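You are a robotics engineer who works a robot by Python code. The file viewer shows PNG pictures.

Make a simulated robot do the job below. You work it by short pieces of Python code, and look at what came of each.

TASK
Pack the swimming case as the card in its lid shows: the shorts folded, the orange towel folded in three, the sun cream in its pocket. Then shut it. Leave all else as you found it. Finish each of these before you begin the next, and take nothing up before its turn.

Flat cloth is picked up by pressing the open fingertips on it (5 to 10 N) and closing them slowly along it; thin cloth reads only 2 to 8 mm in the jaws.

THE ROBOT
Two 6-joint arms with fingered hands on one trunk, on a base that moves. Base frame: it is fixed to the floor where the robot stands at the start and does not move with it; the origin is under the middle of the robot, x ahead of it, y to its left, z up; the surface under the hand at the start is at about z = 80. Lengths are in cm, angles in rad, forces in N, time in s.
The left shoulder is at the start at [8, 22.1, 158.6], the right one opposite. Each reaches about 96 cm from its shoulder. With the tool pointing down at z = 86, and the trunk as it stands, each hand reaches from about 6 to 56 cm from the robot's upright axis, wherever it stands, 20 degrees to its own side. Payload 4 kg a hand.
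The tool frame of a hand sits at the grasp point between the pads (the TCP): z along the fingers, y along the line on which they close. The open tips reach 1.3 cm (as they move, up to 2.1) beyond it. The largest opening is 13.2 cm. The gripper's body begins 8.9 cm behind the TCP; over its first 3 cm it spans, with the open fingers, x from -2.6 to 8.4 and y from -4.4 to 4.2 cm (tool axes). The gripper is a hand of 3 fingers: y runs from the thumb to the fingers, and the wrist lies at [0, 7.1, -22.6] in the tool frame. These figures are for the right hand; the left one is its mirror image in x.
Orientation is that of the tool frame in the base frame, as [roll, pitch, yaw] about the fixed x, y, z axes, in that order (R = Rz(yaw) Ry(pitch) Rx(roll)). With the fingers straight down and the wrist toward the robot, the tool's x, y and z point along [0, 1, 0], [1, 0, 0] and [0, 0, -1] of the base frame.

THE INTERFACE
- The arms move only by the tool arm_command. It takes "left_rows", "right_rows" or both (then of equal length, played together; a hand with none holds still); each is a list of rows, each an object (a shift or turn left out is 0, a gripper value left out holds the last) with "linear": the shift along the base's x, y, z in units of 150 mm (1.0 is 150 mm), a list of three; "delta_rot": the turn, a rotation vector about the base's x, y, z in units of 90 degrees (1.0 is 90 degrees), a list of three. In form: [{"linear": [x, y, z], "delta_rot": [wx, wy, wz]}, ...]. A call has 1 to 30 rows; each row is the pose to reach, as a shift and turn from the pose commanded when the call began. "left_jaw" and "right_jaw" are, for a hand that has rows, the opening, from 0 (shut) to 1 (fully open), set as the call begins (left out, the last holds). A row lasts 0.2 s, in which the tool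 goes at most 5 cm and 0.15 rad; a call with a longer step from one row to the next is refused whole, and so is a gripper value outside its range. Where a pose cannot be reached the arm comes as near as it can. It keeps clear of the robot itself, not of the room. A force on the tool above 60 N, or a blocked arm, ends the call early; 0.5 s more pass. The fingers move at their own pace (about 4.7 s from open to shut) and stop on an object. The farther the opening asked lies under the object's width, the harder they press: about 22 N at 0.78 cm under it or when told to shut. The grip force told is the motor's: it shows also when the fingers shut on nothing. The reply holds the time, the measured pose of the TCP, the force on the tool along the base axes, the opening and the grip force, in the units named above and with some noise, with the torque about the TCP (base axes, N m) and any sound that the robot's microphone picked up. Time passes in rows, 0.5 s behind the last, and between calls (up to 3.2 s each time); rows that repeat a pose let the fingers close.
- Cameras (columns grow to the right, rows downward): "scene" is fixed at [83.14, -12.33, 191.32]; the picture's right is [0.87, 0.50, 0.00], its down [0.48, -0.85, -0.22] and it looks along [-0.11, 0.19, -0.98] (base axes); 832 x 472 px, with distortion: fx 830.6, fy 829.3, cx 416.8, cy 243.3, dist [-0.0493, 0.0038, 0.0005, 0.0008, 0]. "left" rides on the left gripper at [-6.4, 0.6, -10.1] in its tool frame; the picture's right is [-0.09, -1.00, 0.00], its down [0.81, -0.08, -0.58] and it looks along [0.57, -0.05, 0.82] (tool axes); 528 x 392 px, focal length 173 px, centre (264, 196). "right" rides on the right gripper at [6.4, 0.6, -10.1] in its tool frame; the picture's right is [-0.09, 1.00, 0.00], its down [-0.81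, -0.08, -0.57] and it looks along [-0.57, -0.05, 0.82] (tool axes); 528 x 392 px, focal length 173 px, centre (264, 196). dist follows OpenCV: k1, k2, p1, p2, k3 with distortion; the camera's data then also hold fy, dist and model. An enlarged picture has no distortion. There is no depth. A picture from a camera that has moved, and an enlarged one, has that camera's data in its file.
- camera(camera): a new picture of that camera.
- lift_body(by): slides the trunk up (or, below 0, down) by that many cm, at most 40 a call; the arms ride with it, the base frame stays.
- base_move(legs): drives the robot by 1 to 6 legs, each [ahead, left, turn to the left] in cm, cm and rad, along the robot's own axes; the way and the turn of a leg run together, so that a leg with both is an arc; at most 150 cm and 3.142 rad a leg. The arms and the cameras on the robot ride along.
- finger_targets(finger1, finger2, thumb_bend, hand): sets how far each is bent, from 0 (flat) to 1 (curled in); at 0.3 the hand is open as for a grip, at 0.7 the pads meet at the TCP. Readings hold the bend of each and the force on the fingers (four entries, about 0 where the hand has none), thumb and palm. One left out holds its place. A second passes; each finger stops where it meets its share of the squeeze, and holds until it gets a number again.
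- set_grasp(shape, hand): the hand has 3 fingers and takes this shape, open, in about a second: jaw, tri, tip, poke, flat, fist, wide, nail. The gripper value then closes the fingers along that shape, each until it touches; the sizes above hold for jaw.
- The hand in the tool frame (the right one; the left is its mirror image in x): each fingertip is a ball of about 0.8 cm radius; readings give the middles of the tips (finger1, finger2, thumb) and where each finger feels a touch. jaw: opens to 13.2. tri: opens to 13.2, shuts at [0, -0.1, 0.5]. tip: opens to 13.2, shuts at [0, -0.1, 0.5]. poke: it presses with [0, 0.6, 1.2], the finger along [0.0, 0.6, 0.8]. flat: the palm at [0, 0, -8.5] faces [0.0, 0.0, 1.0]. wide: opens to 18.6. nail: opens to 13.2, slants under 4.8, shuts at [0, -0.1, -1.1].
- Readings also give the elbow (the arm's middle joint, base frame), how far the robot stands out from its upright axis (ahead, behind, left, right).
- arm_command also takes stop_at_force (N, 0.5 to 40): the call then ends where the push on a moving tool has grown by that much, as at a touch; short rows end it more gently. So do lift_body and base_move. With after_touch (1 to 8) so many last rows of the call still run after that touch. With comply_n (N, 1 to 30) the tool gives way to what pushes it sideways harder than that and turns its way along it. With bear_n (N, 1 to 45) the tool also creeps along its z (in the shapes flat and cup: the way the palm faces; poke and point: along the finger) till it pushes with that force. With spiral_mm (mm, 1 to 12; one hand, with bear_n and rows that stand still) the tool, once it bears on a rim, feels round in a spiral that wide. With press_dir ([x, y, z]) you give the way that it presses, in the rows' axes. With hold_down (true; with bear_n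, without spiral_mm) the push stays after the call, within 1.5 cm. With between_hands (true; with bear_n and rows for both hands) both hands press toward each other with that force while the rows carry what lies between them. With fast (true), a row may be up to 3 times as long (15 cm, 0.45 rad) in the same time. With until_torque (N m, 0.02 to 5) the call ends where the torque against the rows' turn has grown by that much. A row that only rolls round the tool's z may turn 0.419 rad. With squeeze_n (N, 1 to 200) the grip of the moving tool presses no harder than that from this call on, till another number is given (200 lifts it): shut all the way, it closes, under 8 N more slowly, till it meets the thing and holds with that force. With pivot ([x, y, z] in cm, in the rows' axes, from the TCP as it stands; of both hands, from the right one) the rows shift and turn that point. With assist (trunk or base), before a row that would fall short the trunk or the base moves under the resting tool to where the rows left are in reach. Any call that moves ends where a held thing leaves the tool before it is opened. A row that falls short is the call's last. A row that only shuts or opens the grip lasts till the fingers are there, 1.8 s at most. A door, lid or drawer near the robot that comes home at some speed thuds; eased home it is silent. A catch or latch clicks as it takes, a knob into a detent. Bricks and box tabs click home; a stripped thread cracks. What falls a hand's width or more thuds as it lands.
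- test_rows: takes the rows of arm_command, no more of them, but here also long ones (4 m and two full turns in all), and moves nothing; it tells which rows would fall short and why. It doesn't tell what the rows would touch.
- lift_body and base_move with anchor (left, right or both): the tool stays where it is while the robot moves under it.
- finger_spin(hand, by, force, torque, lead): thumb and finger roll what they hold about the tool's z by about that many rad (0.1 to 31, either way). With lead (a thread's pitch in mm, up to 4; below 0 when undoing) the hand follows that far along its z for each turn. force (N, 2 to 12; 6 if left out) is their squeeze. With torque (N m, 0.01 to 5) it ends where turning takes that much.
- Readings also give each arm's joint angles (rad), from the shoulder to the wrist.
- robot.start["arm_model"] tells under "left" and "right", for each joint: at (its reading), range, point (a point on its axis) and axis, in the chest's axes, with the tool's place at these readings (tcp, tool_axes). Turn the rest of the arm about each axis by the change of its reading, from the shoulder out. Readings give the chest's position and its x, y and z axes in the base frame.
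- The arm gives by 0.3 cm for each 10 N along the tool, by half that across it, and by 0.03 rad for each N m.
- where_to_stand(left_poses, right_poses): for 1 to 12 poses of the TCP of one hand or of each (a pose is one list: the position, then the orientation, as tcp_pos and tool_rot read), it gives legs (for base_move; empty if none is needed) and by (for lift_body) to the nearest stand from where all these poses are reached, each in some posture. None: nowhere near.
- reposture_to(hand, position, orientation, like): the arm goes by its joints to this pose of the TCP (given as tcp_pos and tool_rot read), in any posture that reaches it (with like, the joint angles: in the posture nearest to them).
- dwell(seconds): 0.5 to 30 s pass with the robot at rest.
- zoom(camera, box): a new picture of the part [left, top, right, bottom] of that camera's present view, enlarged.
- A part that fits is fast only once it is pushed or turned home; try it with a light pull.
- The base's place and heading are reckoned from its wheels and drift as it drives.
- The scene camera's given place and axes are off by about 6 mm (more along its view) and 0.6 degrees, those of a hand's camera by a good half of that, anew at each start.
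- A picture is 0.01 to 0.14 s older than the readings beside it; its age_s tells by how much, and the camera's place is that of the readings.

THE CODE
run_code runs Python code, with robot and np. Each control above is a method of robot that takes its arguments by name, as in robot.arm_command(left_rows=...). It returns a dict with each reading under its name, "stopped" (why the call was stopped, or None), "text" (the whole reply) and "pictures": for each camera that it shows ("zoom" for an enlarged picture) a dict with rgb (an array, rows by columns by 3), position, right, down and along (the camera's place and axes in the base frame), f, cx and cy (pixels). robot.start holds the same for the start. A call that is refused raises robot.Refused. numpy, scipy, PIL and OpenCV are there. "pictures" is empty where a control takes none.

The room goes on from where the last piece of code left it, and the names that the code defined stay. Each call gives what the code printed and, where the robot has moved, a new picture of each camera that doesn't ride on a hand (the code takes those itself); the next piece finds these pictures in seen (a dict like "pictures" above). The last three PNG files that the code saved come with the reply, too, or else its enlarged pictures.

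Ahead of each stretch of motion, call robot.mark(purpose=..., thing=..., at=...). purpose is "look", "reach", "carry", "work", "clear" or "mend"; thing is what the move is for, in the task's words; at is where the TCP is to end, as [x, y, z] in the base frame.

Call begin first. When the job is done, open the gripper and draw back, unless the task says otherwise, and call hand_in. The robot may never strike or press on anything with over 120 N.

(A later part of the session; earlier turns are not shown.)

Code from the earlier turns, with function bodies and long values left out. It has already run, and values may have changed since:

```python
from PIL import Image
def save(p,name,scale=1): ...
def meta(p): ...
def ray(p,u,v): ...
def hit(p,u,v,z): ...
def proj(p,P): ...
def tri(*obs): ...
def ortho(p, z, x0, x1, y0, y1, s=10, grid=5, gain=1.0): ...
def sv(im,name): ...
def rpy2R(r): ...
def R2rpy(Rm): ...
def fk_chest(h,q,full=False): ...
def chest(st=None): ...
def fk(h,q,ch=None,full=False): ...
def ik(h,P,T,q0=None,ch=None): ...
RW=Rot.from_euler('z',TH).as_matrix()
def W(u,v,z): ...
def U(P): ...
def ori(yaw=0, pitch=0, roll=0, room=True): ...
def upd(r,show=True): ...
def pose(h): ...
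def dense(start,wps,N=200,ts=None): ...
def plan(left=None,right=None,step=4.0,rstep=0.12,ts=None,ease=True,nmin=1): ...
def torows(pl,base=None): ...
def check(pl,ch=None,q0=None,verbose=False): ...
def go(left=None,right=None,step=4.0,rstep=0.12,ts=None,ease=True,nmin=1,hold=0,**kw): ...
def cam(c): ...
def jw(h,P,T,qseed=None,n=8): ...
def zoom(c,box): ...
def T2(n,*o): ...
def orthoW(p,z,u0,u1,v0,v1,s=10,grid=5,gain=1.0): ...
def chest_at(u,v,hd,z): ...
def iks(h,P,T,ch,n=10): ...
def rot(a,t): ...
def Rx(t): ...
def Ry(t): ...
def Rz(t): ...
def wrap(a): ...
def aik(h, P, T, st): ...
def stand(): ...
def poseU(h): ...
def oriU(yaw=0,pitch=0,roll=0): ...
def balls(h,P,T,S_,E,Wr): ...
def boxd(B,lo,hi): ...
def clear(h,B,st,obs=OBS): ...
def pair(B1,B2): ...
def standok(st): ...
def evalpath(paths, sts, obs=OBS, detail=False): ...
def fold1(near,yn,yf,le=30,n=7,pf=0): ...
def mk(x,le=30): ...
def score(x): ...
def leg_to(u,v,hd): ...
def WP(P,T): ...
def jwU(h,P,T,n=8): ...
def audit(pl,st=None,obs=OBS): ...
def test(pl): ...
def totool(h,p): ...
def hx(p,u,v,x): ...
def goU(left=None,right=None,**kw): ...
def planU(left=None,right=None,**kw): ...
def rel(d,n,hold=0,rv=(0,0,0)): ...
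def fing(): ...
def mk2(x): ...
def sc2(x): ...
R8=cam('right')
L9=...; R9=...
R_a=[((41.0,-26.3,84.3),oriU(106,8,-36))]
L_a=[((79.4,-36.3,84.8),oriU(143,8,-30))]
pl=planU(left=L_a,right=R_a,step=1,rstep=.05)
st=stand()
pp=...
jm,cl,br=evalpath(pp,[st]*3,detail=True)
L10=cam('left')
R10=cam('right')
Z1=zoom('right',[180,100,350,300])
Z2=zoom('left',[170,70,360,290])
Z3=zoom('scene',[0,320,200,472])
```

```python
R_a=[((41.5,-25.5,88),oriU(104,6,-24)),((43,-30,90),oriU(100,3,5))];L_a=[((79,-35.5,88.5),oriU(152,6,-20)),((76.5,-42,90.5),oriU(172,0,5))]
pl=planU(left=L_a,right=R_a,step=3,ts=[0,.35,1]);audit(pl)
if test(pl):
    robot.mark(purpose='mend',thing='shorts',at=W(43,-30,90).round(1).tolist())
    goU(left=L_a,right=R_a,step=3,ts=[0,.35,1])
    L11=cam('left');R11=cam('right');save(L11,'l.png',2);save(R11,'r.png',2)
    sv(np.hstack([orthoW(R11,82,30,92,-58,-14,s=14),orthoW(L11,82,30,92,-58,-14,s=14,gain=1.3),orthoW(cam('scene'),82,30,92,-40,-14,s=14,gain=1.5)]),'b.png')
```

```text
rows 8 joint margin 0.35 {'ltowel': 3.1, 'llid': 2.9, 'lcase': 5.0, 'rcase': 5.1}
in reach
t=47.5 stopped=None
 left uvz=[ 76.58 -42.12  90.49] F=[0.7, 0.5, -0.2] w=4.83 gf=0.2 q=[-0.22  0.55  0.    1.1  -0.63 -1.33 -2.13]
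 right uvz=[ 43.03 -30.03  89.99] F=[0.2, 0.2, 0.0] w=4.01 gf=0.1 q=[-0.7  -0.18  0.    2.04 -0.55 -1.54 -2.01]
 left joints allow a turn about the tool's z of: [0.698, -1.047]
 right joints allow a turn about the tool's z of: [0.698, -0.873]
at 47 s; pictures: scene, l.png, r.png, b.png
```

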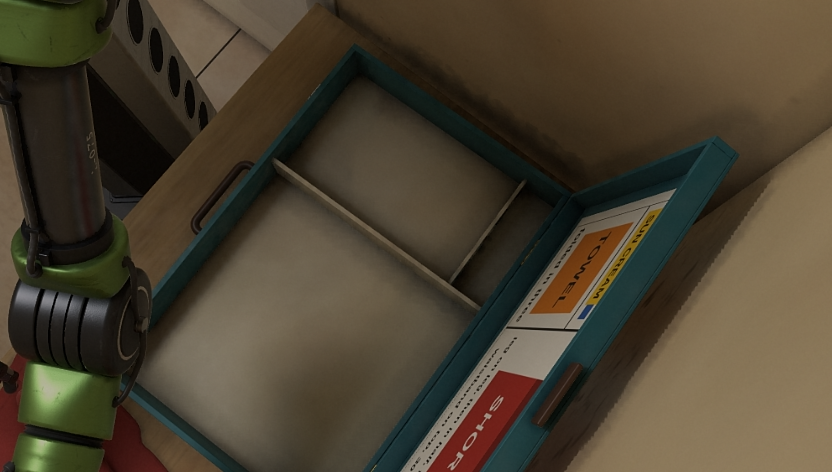

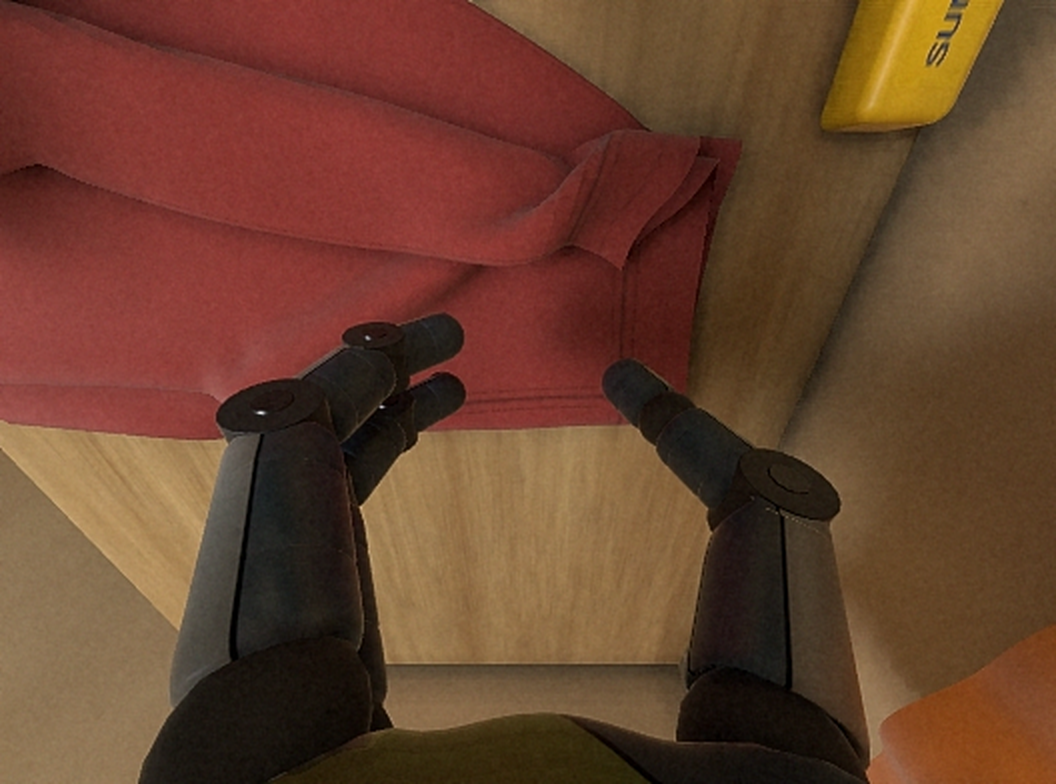

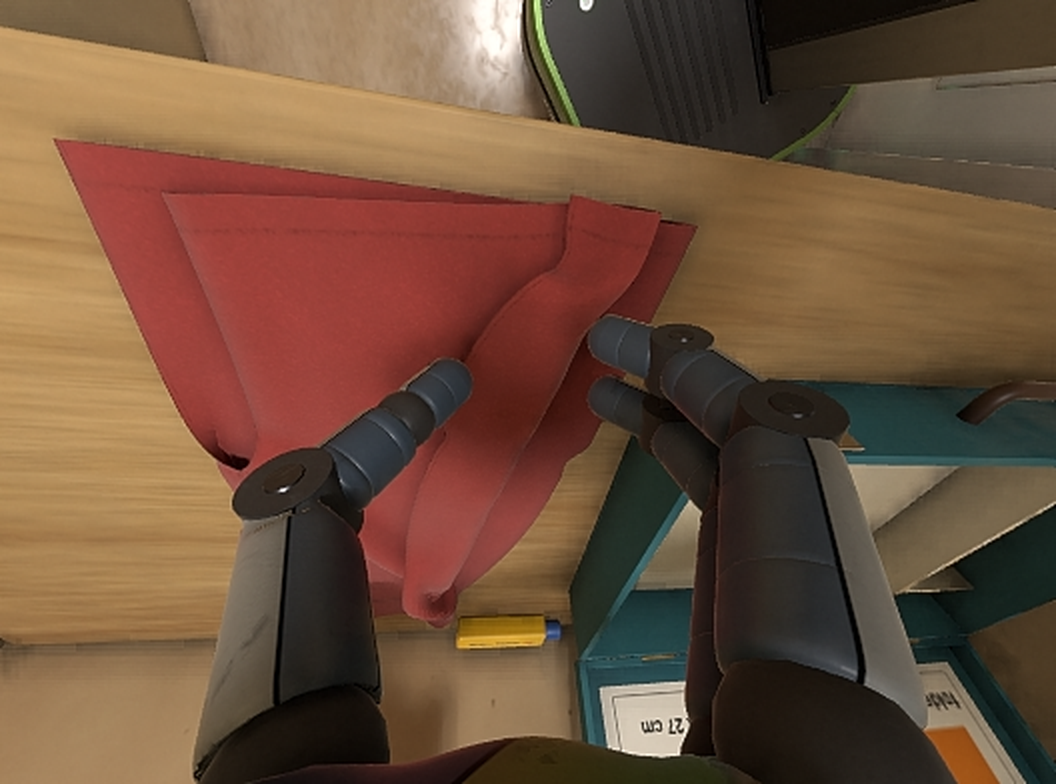

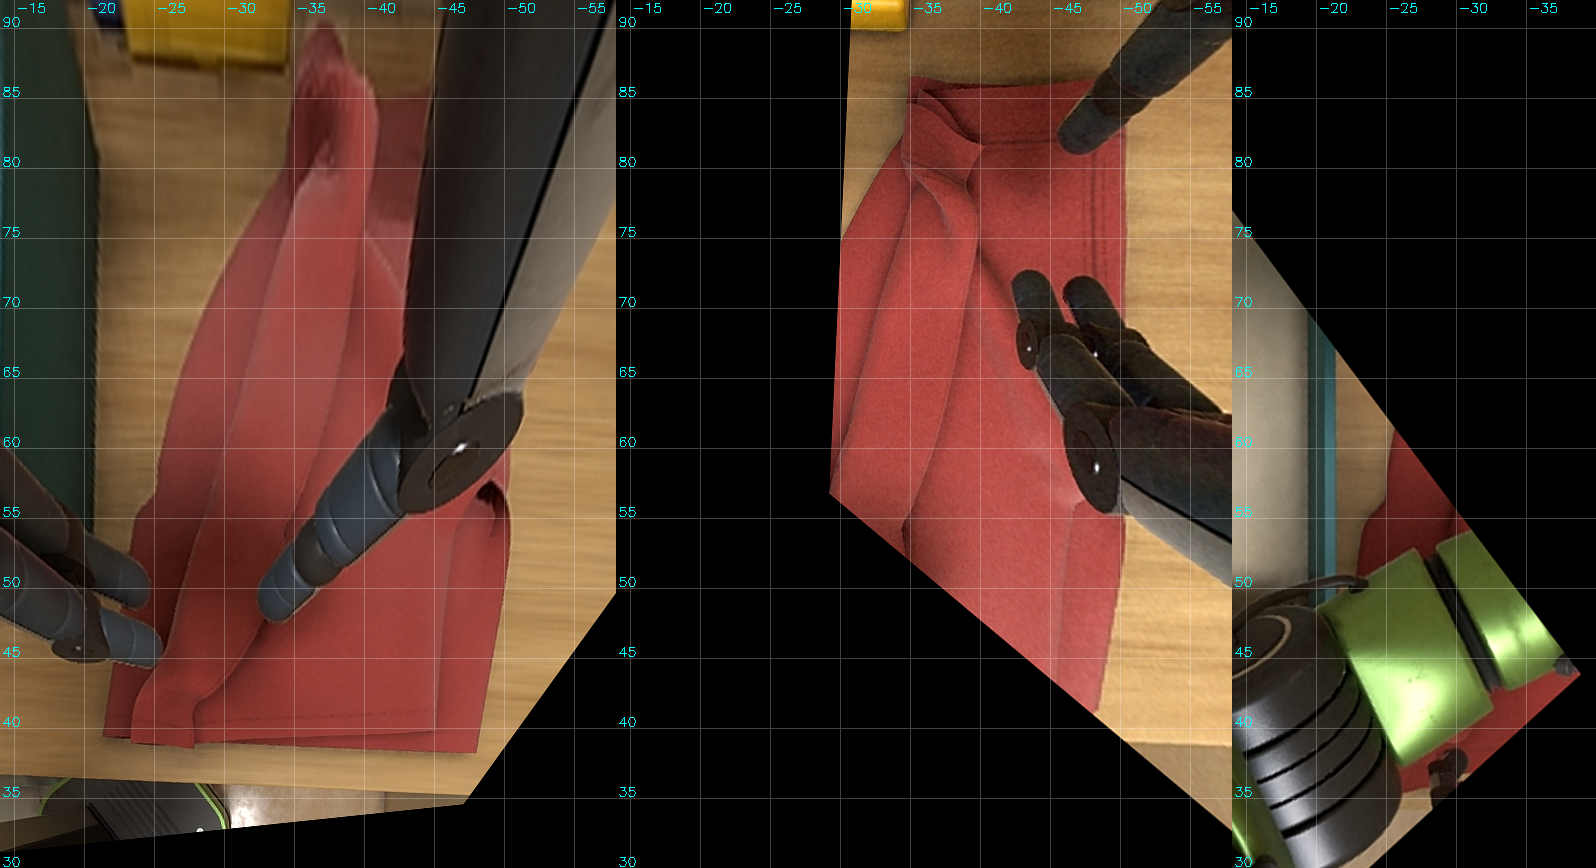

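```python
T2('hem corner',(Z1,263.5,60),(R11,285.5,98));T2('waist corner',(Z2,312,198.5),(L11,311,133.5))
T2('waist band seam end',(Z2,275,201),(L11,286,122.5));T2('bottom waist corner',(Z2,379,36.5),(L11,370,70),(L9,324,63.5))
T2('top inner hem',(R10,149,82.5),(R11,81,96.5));T2('bottom inner hem',(R10,134,59),(R11,27,69.5),(R8,306.5,92.5));T2('bottom hem corner',(R9,396,176),(R11,348.5,112.5),(R8,490,119.5))
T2('waist fold',(Z2,395,213),(L11,343,211));T2('roll waist',(Z2,336,87),(L11,350,68))
Z4=zoom('right',[240,70,370,190]);save(Z4,'z1.png',2);Z5=zoom('left',[250,50,390,160]);save(Z5,'z2.png',2)
```

```text
hem corner [ 38.7 -27.7  81.7] [0.03, 0.03]
waist corner [ 81.3 -40.   83.2] [0.03, 0.03]
waist band seam end [ 79.3 -39.   82.6] [0.32, 0.32]
bottom waist corner [ 86.9 -34.9  81.2] [0.01, 0.02, 0.03]
top inner hem [ 40.2 -46.   80.8] [0.03, 0.03]
bottom inner hem [ 38.5 -49.   80.6] [0.13, 0.17, 0.07]
bottom hem corner [ 39.6 -20.5  80.9] [0.13, 0.12, 0.19]
waist fold [ 86.4 -49.9  82.6] [0.15, 0.15]
roll waist [ 84.4 -34.8  82.4] [0.08, 0.08]
at 47 s; pictures: z1.png, z2.png
```

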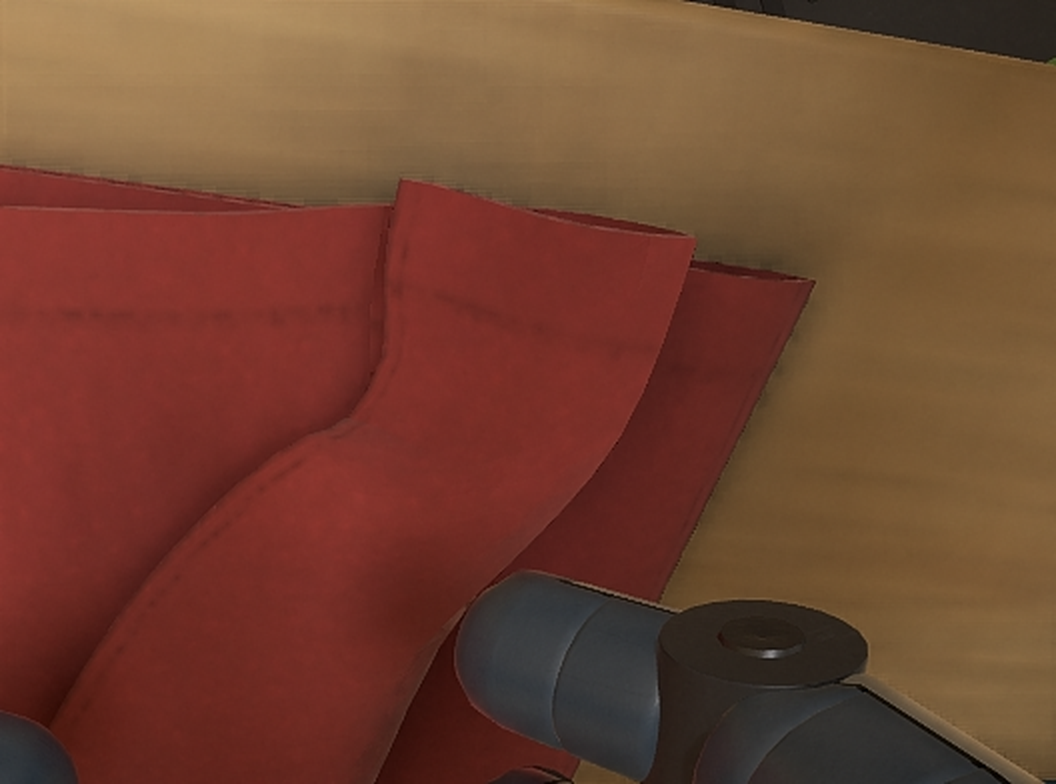

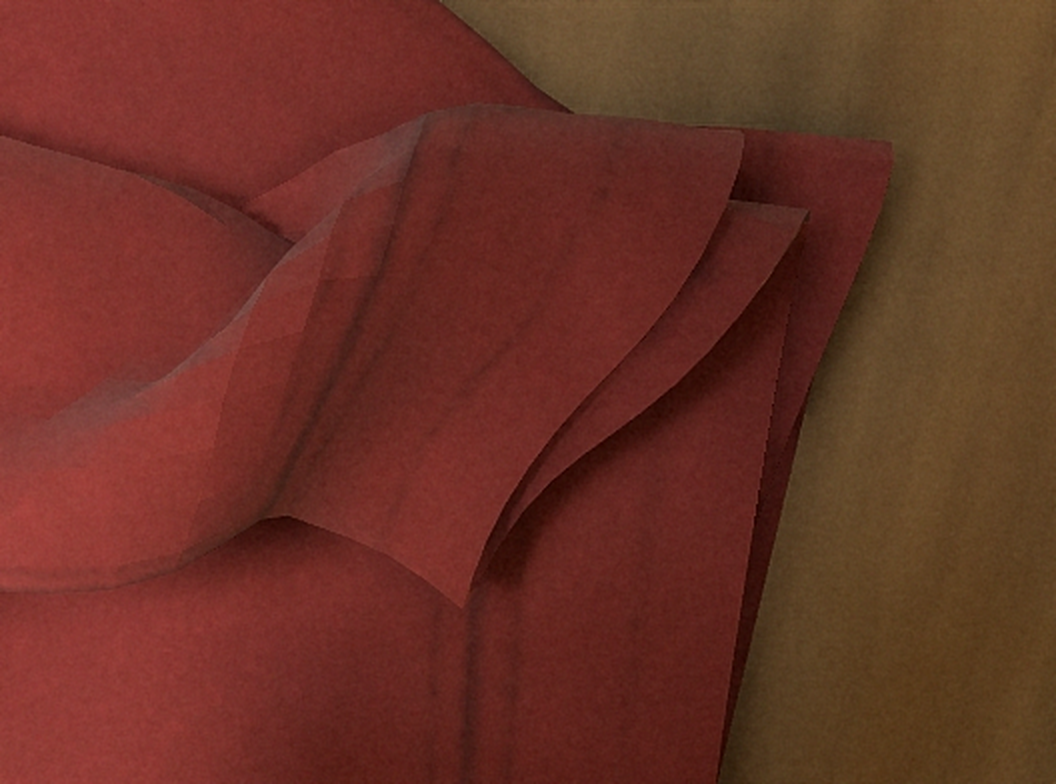

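```python
R_a=[((40.8,-27.8,86.5),oriU(98,0,1)),((40.4,-27.3,82.15),oriU(97,0,0))];L_a=[((80.6,-39.3,87),oriU(146,3,0)),((81.2,-38.85,82.35),oriU(143,4,0))]
pl=planU(left=L_a,right=R_a,step=1.8,rstep=.1,ts=[0,.55,1]);audit(pl)
st=stand()
pp={'right':[(np.array(p),T) for p,T in[((40.4,-27.3,82.2),oriU(97)),((40.3,-38,99),oriU(100,3,-3)),((39.8,-54,108.5),oriU(100,5,-3)),((40.3,-38,99),oriU(104,6,-15)),((41,-23.5,83.5),oriU(106,8,-33))]],
    'left':[(np.array(p),T) for p,T in[((81.2,-38.85,82.3),oriU(143,4,0)),((82,-44,93),oriU(150,22,-3)),((82,-54.5,99),oriU(156,30,-3)),((82.5,-44,94),oriU(154,25,-10)),((84,-37.3,83.5),oriU(150,14,-20))]]}
jm,cl,br=evalpath(pp,[st]*5,detail=True);print(round(jm,2),{k:float(round(v,1)) for k,v in cl.items() if v<6},br)
if test(pl):
    robot.mark(purpose='mend',thing='shorts',at=W(40.4,-27.3,82.15).round(1).tolist())
    goU(left=L_a,right=R_a,step=1.8,rstep=.1,ts=[0,.55,1],left_jaw=.19,right_jaw=.19)
    L12=cam('left');R12=cam('right');save(zoom('left',[170,110,360,260]),'l.png',2);save(zoom('right',[170,110,360,260]),'r.png',2)
```

```text
rows 9 joint margin 0.34 {'ltowel': 0.2}
0.3 {'rcase': 4.4, 'ltowel': 1.2, 'llid': 5.4, 'lbody': 5.9} {'right': [[-0.85, -0.23, 0.0, 1.84, -0.69, -1.49, -1.74], [-0.53, -0.14, 0.0, 2.24, -0.6, -1.6, -2.3], [-0.11, 0.21, 0.0, 2.16, -0.35, -1.66, -2.68], [-0.65, -0.24, 0.0, 2.27, -0.8, -1.42, -2.21], [-1.37, -0.22, 0.0, 1.64, -1.27, -1.68, -1.42]], 'left': [[-0.07, 0.4, 0.0, 1.07, -0.36, -0.79, -2.66], [-0.21, 0.42, 0.0, 1.25, -0.81, -0.92, -2.34], [-0.33, 0.76, 0.0, 0.79, -1.15, -0.97, -1.96], [-0.21, 0.37, 0.0, 1.32, -0.92, -0.88, -2.14], [0.0, 0.2, 0.0, 1.27, -0.6, -0.48, -2.25]]}
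in reach
t=49.9 stopped=None
 left uvz=[ 81.17 -38.85  82.4 ] F=[1.7, -0.6, 1.7] w=2.50 gf=0.1 q=[-0.07  0.4   0.    1.08 -0.37 -0.8  -2.65]
 right uvz=[ 40.4  -27.23  82.2 ] F=[-0.4, 0.2, 3.9] w=2.52 gf=0.0 q=[-0.85 -0.23  0.    1.85 -0.68 -1.48 -1.74]
 left joints allow a turn about the tool's z of: [0.175, -1.396]
 right joints allow a turn about the tool's z of: [0.873, -1.047]
at 50 s; pictures: scene, l.png, r.png
```

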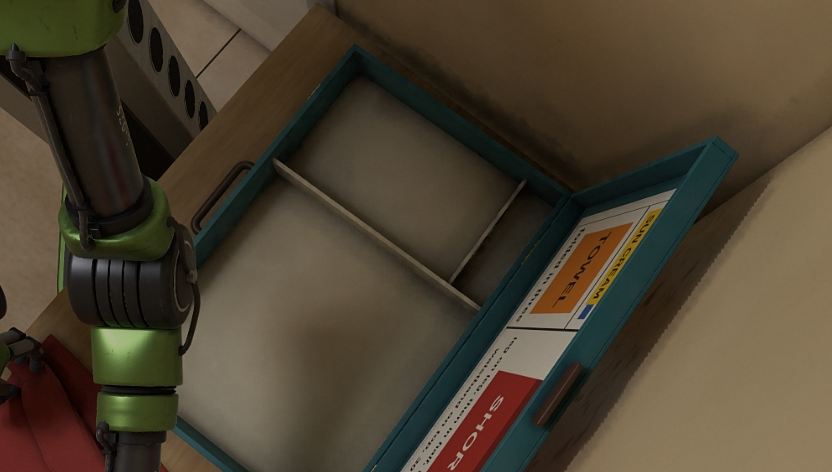

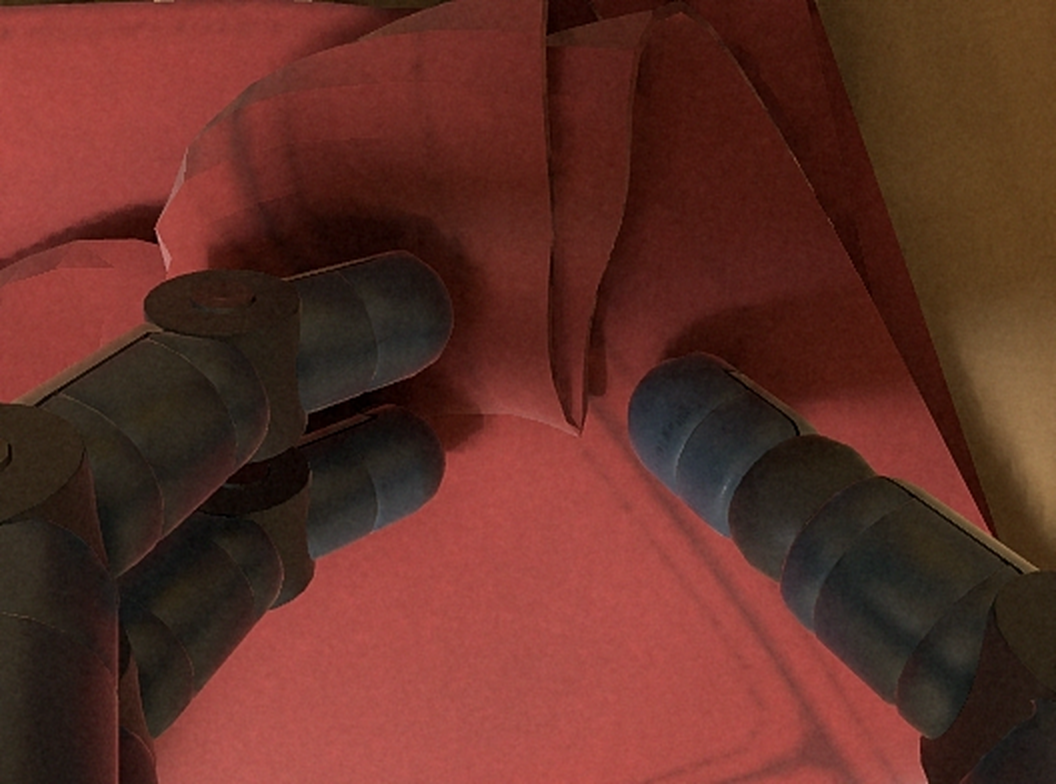

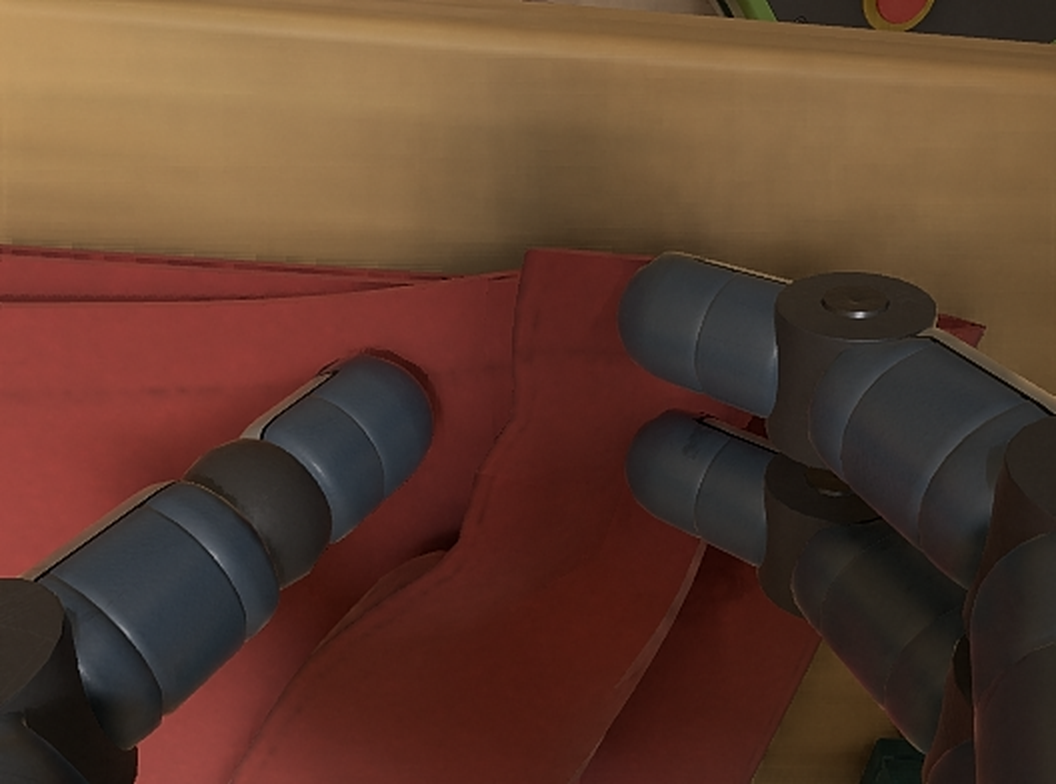

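```python
robot.mark(purpose='mend',thing='shorts',at=W(40.3,-26.6,82.1).round(1).tolist())
yl=poseU('left')[1][:,1]*[1,1,0];yr=poseU('right')[1][:,1]*[1,1,0]
rr=rel(yr*.6+[0,0,-.05],5,4)
for i,r in enumerate(rr): r['delta_rot']=(RW@np.radians([4*min(1,(i+1)/2),0,0])/(np.pi/2)).tolist()
upd(robot.arm_command(left_rows=rel(yl*.7+[0,0,-.1],5,4),right_rows=rr,left_jaw=0,right_jaw=0));fing()
save(zoom('left',[170,110,360,260]),'l.png',2);save(zoom('right',[170,110,360,260]),'r.png',2)
```

```text
t=52.8 stopped=None
 left uvz=[ 80.61 -38.46  82.27] F=[0.3, 0.3, 2.0] w=0.00 gf=21.6 q=[-0.08  0.38  0.    1.1  -0.37 -0.8  -2.64]
 right uvz=[ 40.36 -26.61  82.18] F=[-0.6, 0.8, 3.1] w=0.00 gf=22.4 q=[-0.81 -0.24  0.    1.86 -0.61 -1.48 -1.78]
 left_mean force: [0.48, 0.45, 2.34]
 right_mean force: [-0.35, 0.5, 3.03]
 left joints allow a turn about the tool's z of: [0.175, -1.396]
 right joints allow a turn about the tool's z of: [0.873, -1.047]
  left [0.0, 0.1, 0.0, 0.0, 0.1, 0.1] [0.71, 0.72, 0.7] [[-1.18, 0.58, 0.59], [1.17, 0.12, 0.46], [-0.05, -0.6, 0.4]]
  right [0.0, 0.0, 0.0, 0.1, 0.0, 0.0] [0.71, 0.73, 0.7] [[1.25, 0.51, 0.46], [-1.15, 0.11, 0.33], [0.03, -0.46, 0.3]]
at 53 s; pictures: scene, l.png, r.png
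```

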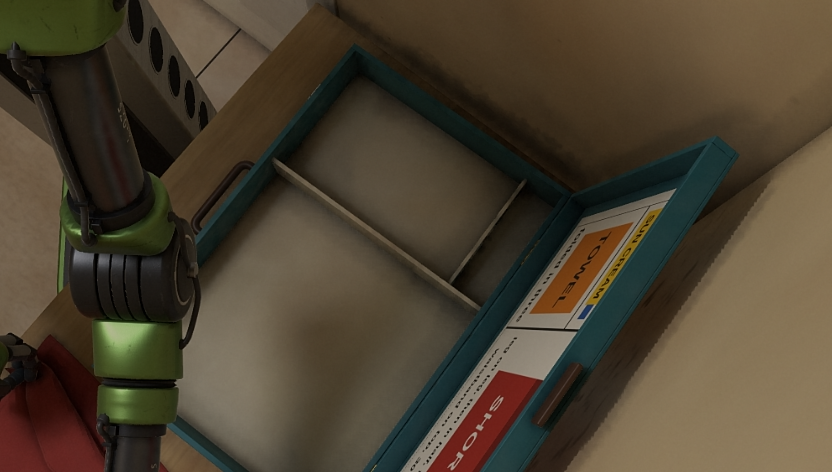

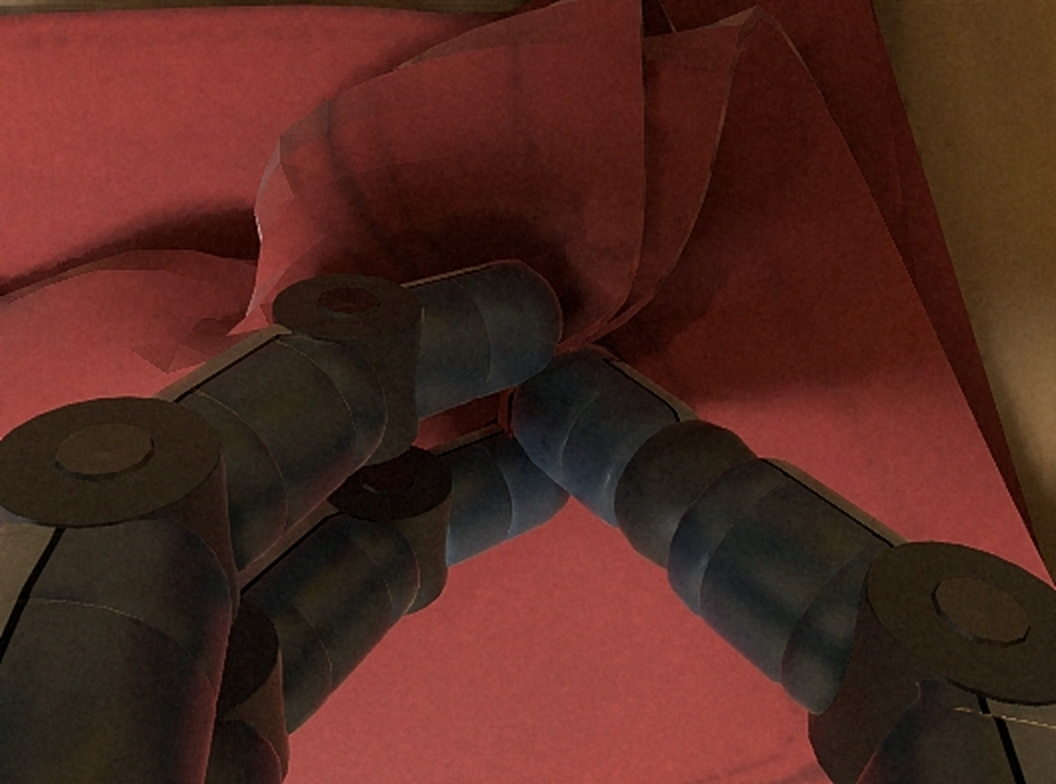

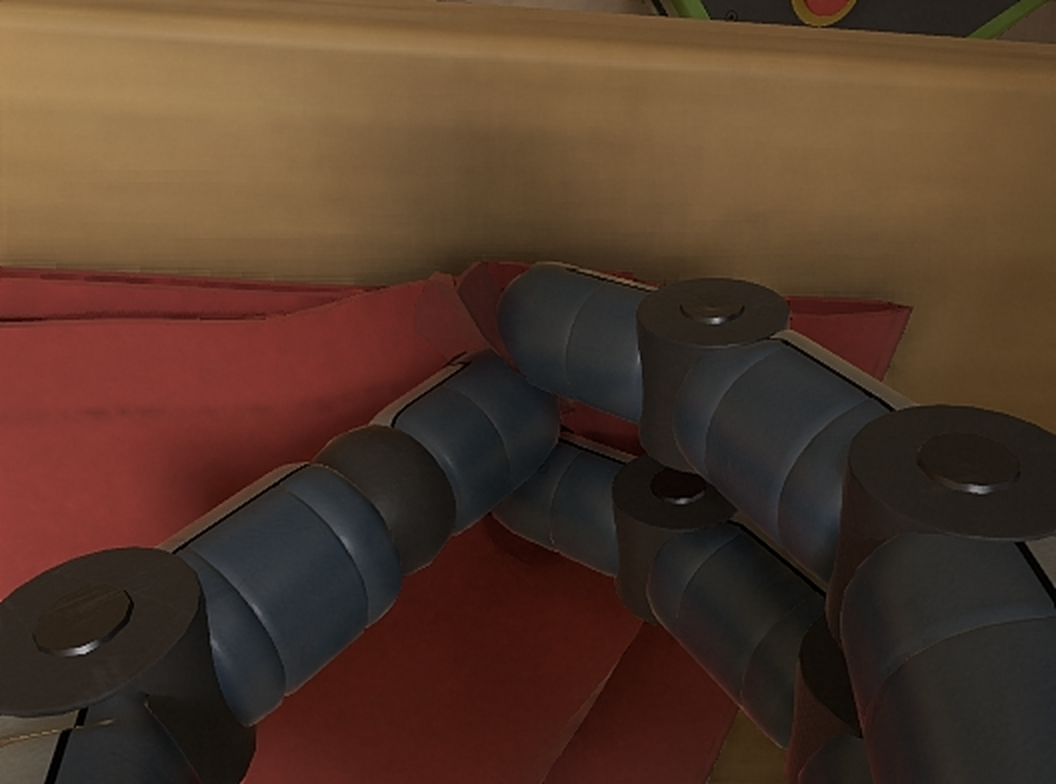

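```python
R_a=[((40.3,-27.2,89),oriU(98,1,0))];L_a=[((81.6,-38.2,88.3),oriU(146,14,0))]
robot.mark(purpose='mend',thing='shorts',at=W(40.3,-27.2,89).round(1).tolist())
goU(left=L_a,right=R_a,step=1.6,rstep=.06);fing()
L13=cam('left');R13=cam('right');save(L13,'l.png',2);save(R13,'r.png',2)
```

```text
t=55.3 stopped=None
 left uvz=[ 81.59 -38.16  88.16] F=[1.0, 0.6, -0.4] w=0.00 gf=22.4 q=[-0.13  0.32  0.    1.32 -0.57 -0.91 -2.57]
 right uvz=[ 40.29 -27.3   88.95] F=[0.8, -0.2, -0.2] w=0.00 gf=22.8 q=[-0.85 -0.25  0.    2.05 -0.68 -1.61 -1.86]
 left joints allow a turn about the tool's z of: [0.175, -5.76]
 right joints allow a turn about the tool's z of: [0.524, -1.047]
  left [0.0, 0.0, 0.0, 0.0, 0.0, 0.0] [0.71, 0.73, 0.7] [[-1.18, 0.58, 0.59], [1.17, 0.12, 0.46], [0.01, -0.52, 0.39]]
  right [0.0, 0.0, 0.1, 0.1, 0.0, 0.1] [0.71, 0.73, 0.7] [[1.25, 0.51, 0.46], [-1.21, -0.06, 0.44], [-0.01, -0.46, 0.27]]
at 55 s; pictures: scene, l.png, r.png
```

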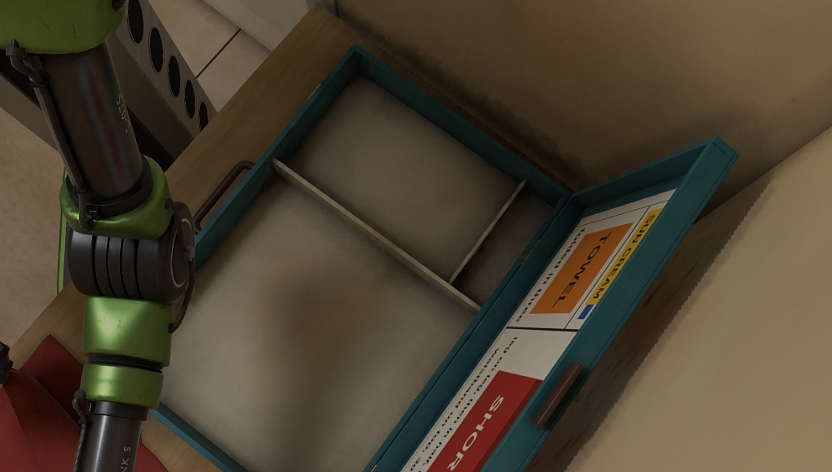

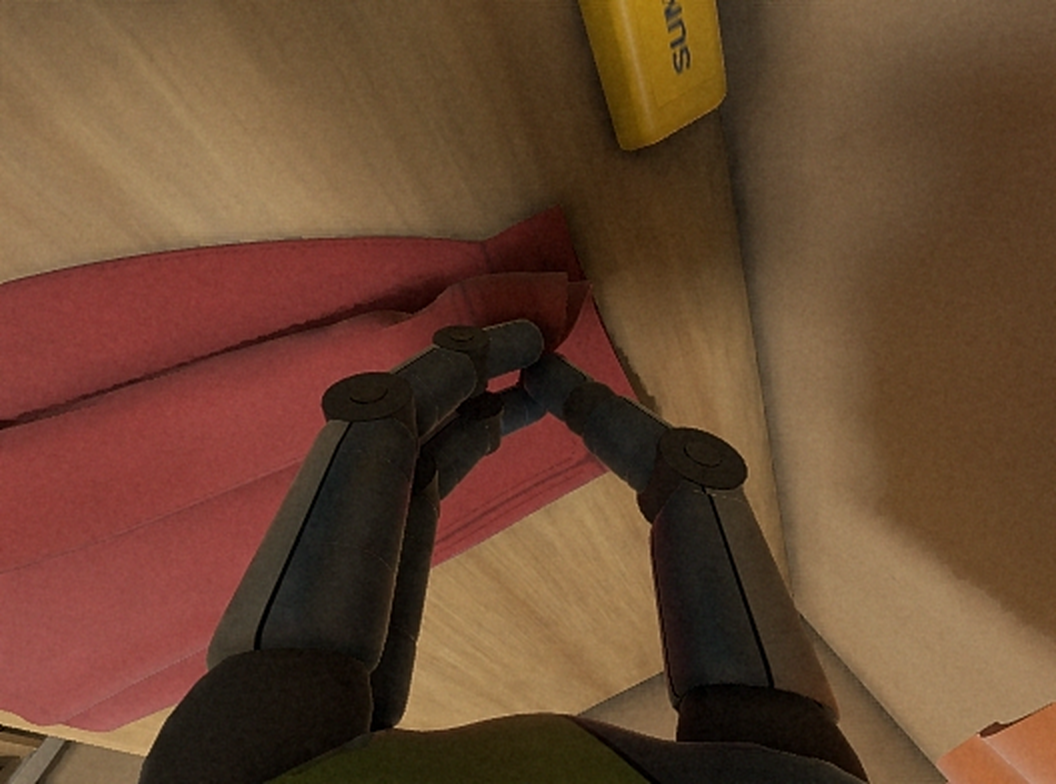

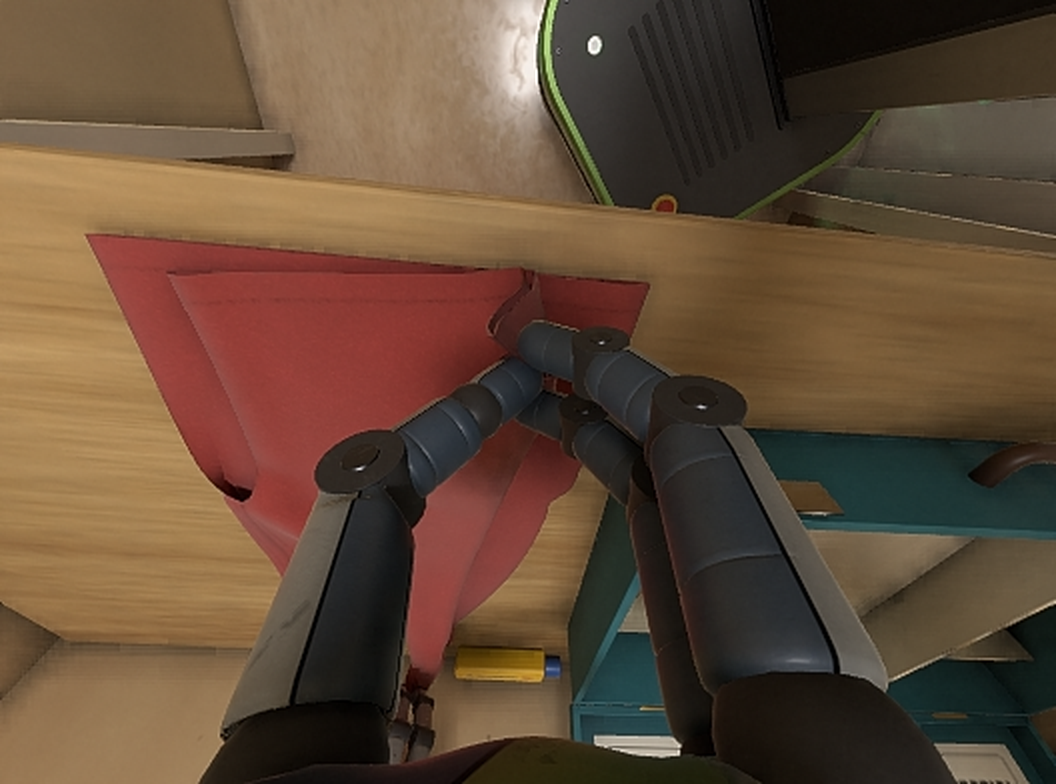

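```python
R_a=[((39.6,-32,97),oriU(99,2,0)),((39,-42,106),oriU(100,4,-1)),((38.6,-54,109.8),oriU(101,5,-2))]
L_a=[((82.3,-40.5,93.5),oriU(150,24,0)),((82.3,-46.5,98),oriU(154,30,-1)),((82.4,-55,99.8),oriU(156,32,-2))]
ts=[0,.3,.66,1]
pl=planU(left=L_a,right=R_a,step=2.4,rstep=.08,ts=ts);audit(pl)
if test(pl):
    robot.mark(purpose='mend',thing='shorts',at=W(38.6,-54,109.8).round(1).tolist())
    goU(left=L_a,right=R_a,step=2.4,rstep=.08,ts=ts);fing()
    L14=cam('left');R14=cam('right');save(L14,'l.png',2);save(R14,'r.png',2);sv(np.hstack([orthoW(R14,80.7,30,95,-65,-14,s=13),orthoW(L14,80.7,30,95,-65,-14,s=13,gain=1.3)]),'b.png')
```

```text
rows 16 joint margin 0.21 {'ltowel': 1.4, 'lbody': 5.9, 'rbody': 5.9}
in reach
t=59.7 stopped=None
 left uvz=[ 82.35 -55.1   99.82] F=[2.0, 0.7, -0.8] w=0.00 gf=22.1 q=[-0.34  0.77  0.    0.77 -1.19 -0.98 -1.96]
 right uvz=[ 38.53 -54.05 109.73] F=[1.0, -0.1, -1.0] w=0.00 gf=21.3 q=[-0.07  0.22  0.    2.21 -0.31 -1.71 -2.73]
 left joints allow a turn about the tool's z of: [0.698, -0.349]
 right joints allow a turn about the tool's z of: [0.698, -0.349]
  left [0.0, 0.1, 0.0, 0.0, 0.1, 0.1] [0.71, 0.73, 0.7] [[-1.18, 0.58, 0.59], [1.14, 0.03, 0.52], [0.01, -0.52, 0.39]]
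  right [0.0, 0.1, 0.0, 0.0, 0.0, 0.0] [0.71, 0.73, 0.7] [[1.25, 0.51, 0.46], [-1.21, -0.06, 0.44], [-0.01, -0.46, 0.27]]
at 60 s; pictures: scene, l.png, r.png, b.png
```

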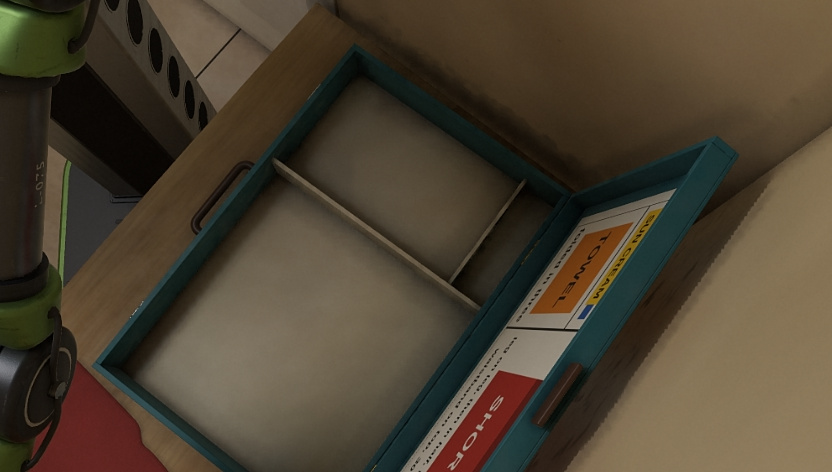

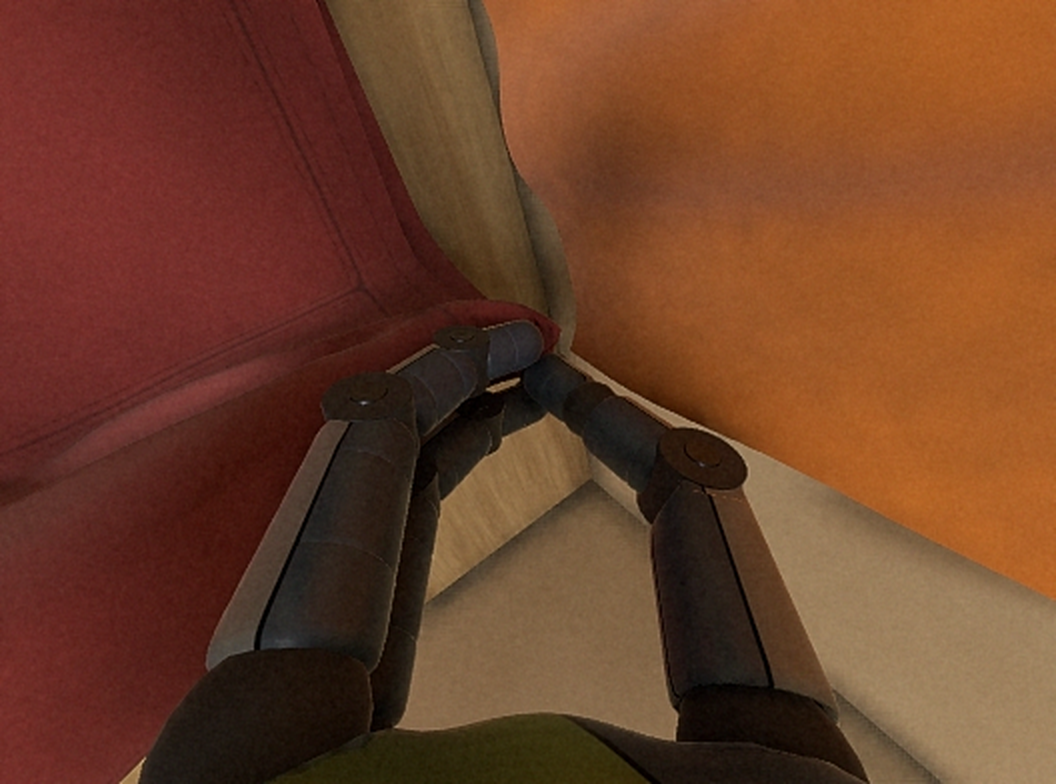

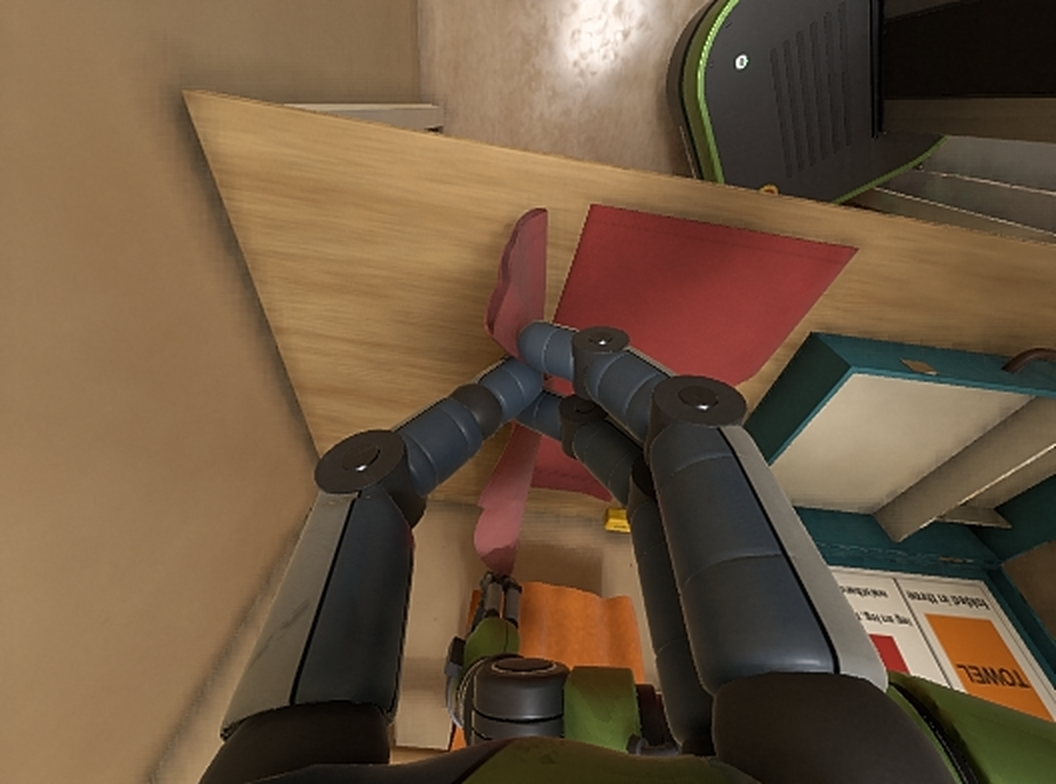

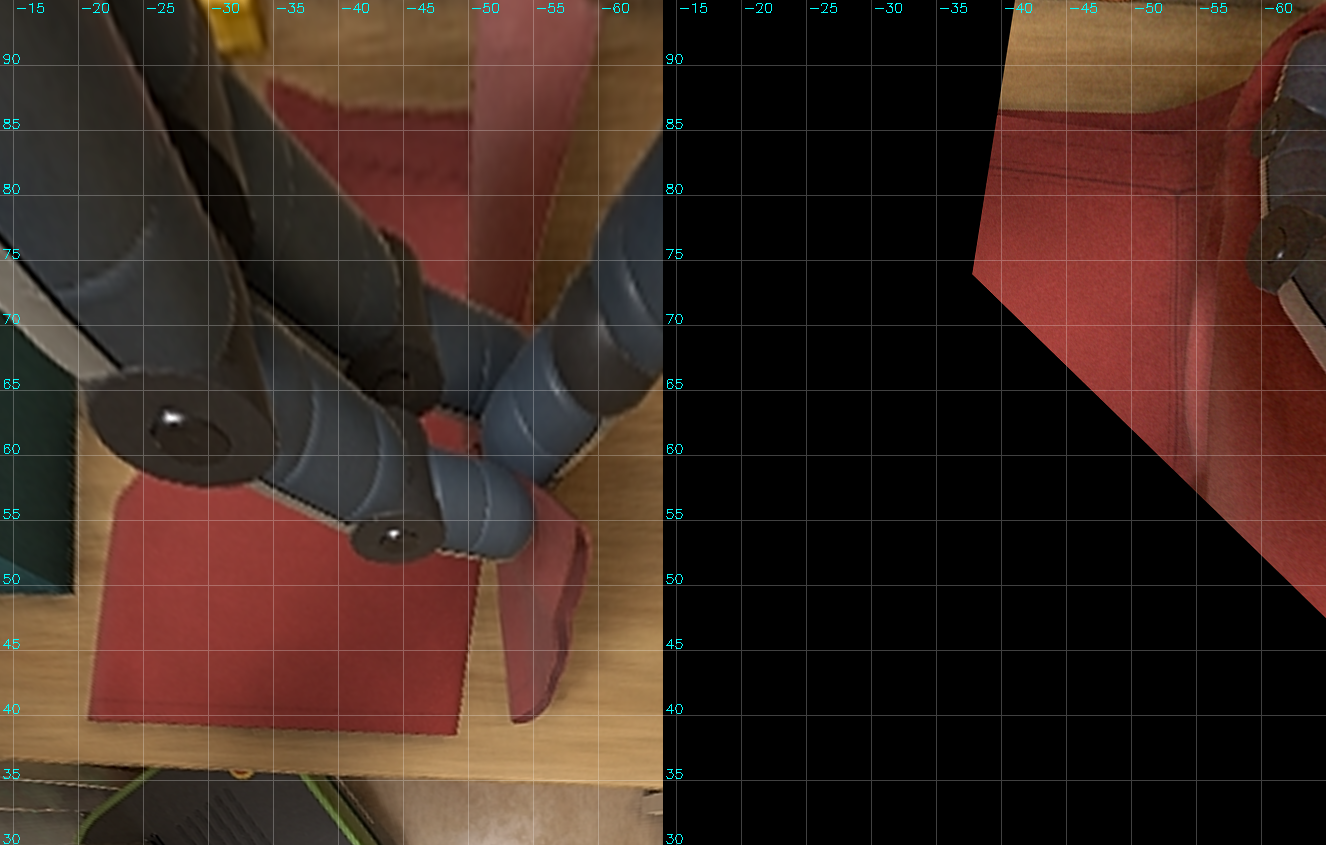

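```python
R_a=[((38.8,-50,107.3),oriU(101,5,-5)),((39.2,-43,103),oriU(102,6,-12)),((39.7,-34.5,95),oriU(104,7,-22)),((40.2,-28,88.5),oriU(106,8,-31)),((40.4,-25,85.3),oriU(107,8,-36))]
L_a=[((82.5,-52.5,98),oriU(156,31,-4)),((82.8,-48.5,95),oriU(155,29,-9)),((83.7,-43.5,90.7),oriU(153,24,-16)),((84.6,-39.8,87),oriU(151,20,-22)),((85.1,-38,85),oriU(150,18,-26))]
ts=[0,.12,.32,.62,.87,1]
pl=planU(left=L_a,right=R_a,step=2.2,rstep=.08,ts=ts);audit(pl)
if test(pl):
    robot.mark(purpose='work',thing='shorts',at=W(40.4,-25,85.3).round(1).tolist())
    goU(left=L_a,right=R_a,step=2.2,rstep=.08,ts=ts)
    L15=cam('left');R15=cam('right');save(L15,'l.png',2);save(R15,'r.png',2);sv(np.hstack([orthoW(R15,81,30,95,-65,-14,s=13),orthoW(L15,81.3,30,95,-65,-14,s=13,gain=1.3)]),'b.png')
```

```text
rows 19 joint margin 0.24 {'lback': 5.7, 'ltowel': -0.0, 'llid': 5.4, 'rcase': 5.8}
in reach
t=65.5 stopped=None
 left uvz=[ 85.2  -37.8   85.06] F=[0.2, -0.8, 0.4] w=0.00 gf=22.0 q=[ 0.    0.18  0.    1.3  -0.81 -0.4  -2.  ]
 right uvz=[ 40.53 -24.96  85.4 ] F=[1.8, 0.7, 1.2] w=0.00 gf=22.1 q=[-1.36 -0.26  0.    1.7  -1.33 -1.68 -1.48]
 left joints allow a turn about the tool's z of: [0.175, -5.585]
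 right joints allow a turn about the tool's z of: [0.524, -1.396]
at 66 s; pictures: scene, l.png, r.png, b.png
```

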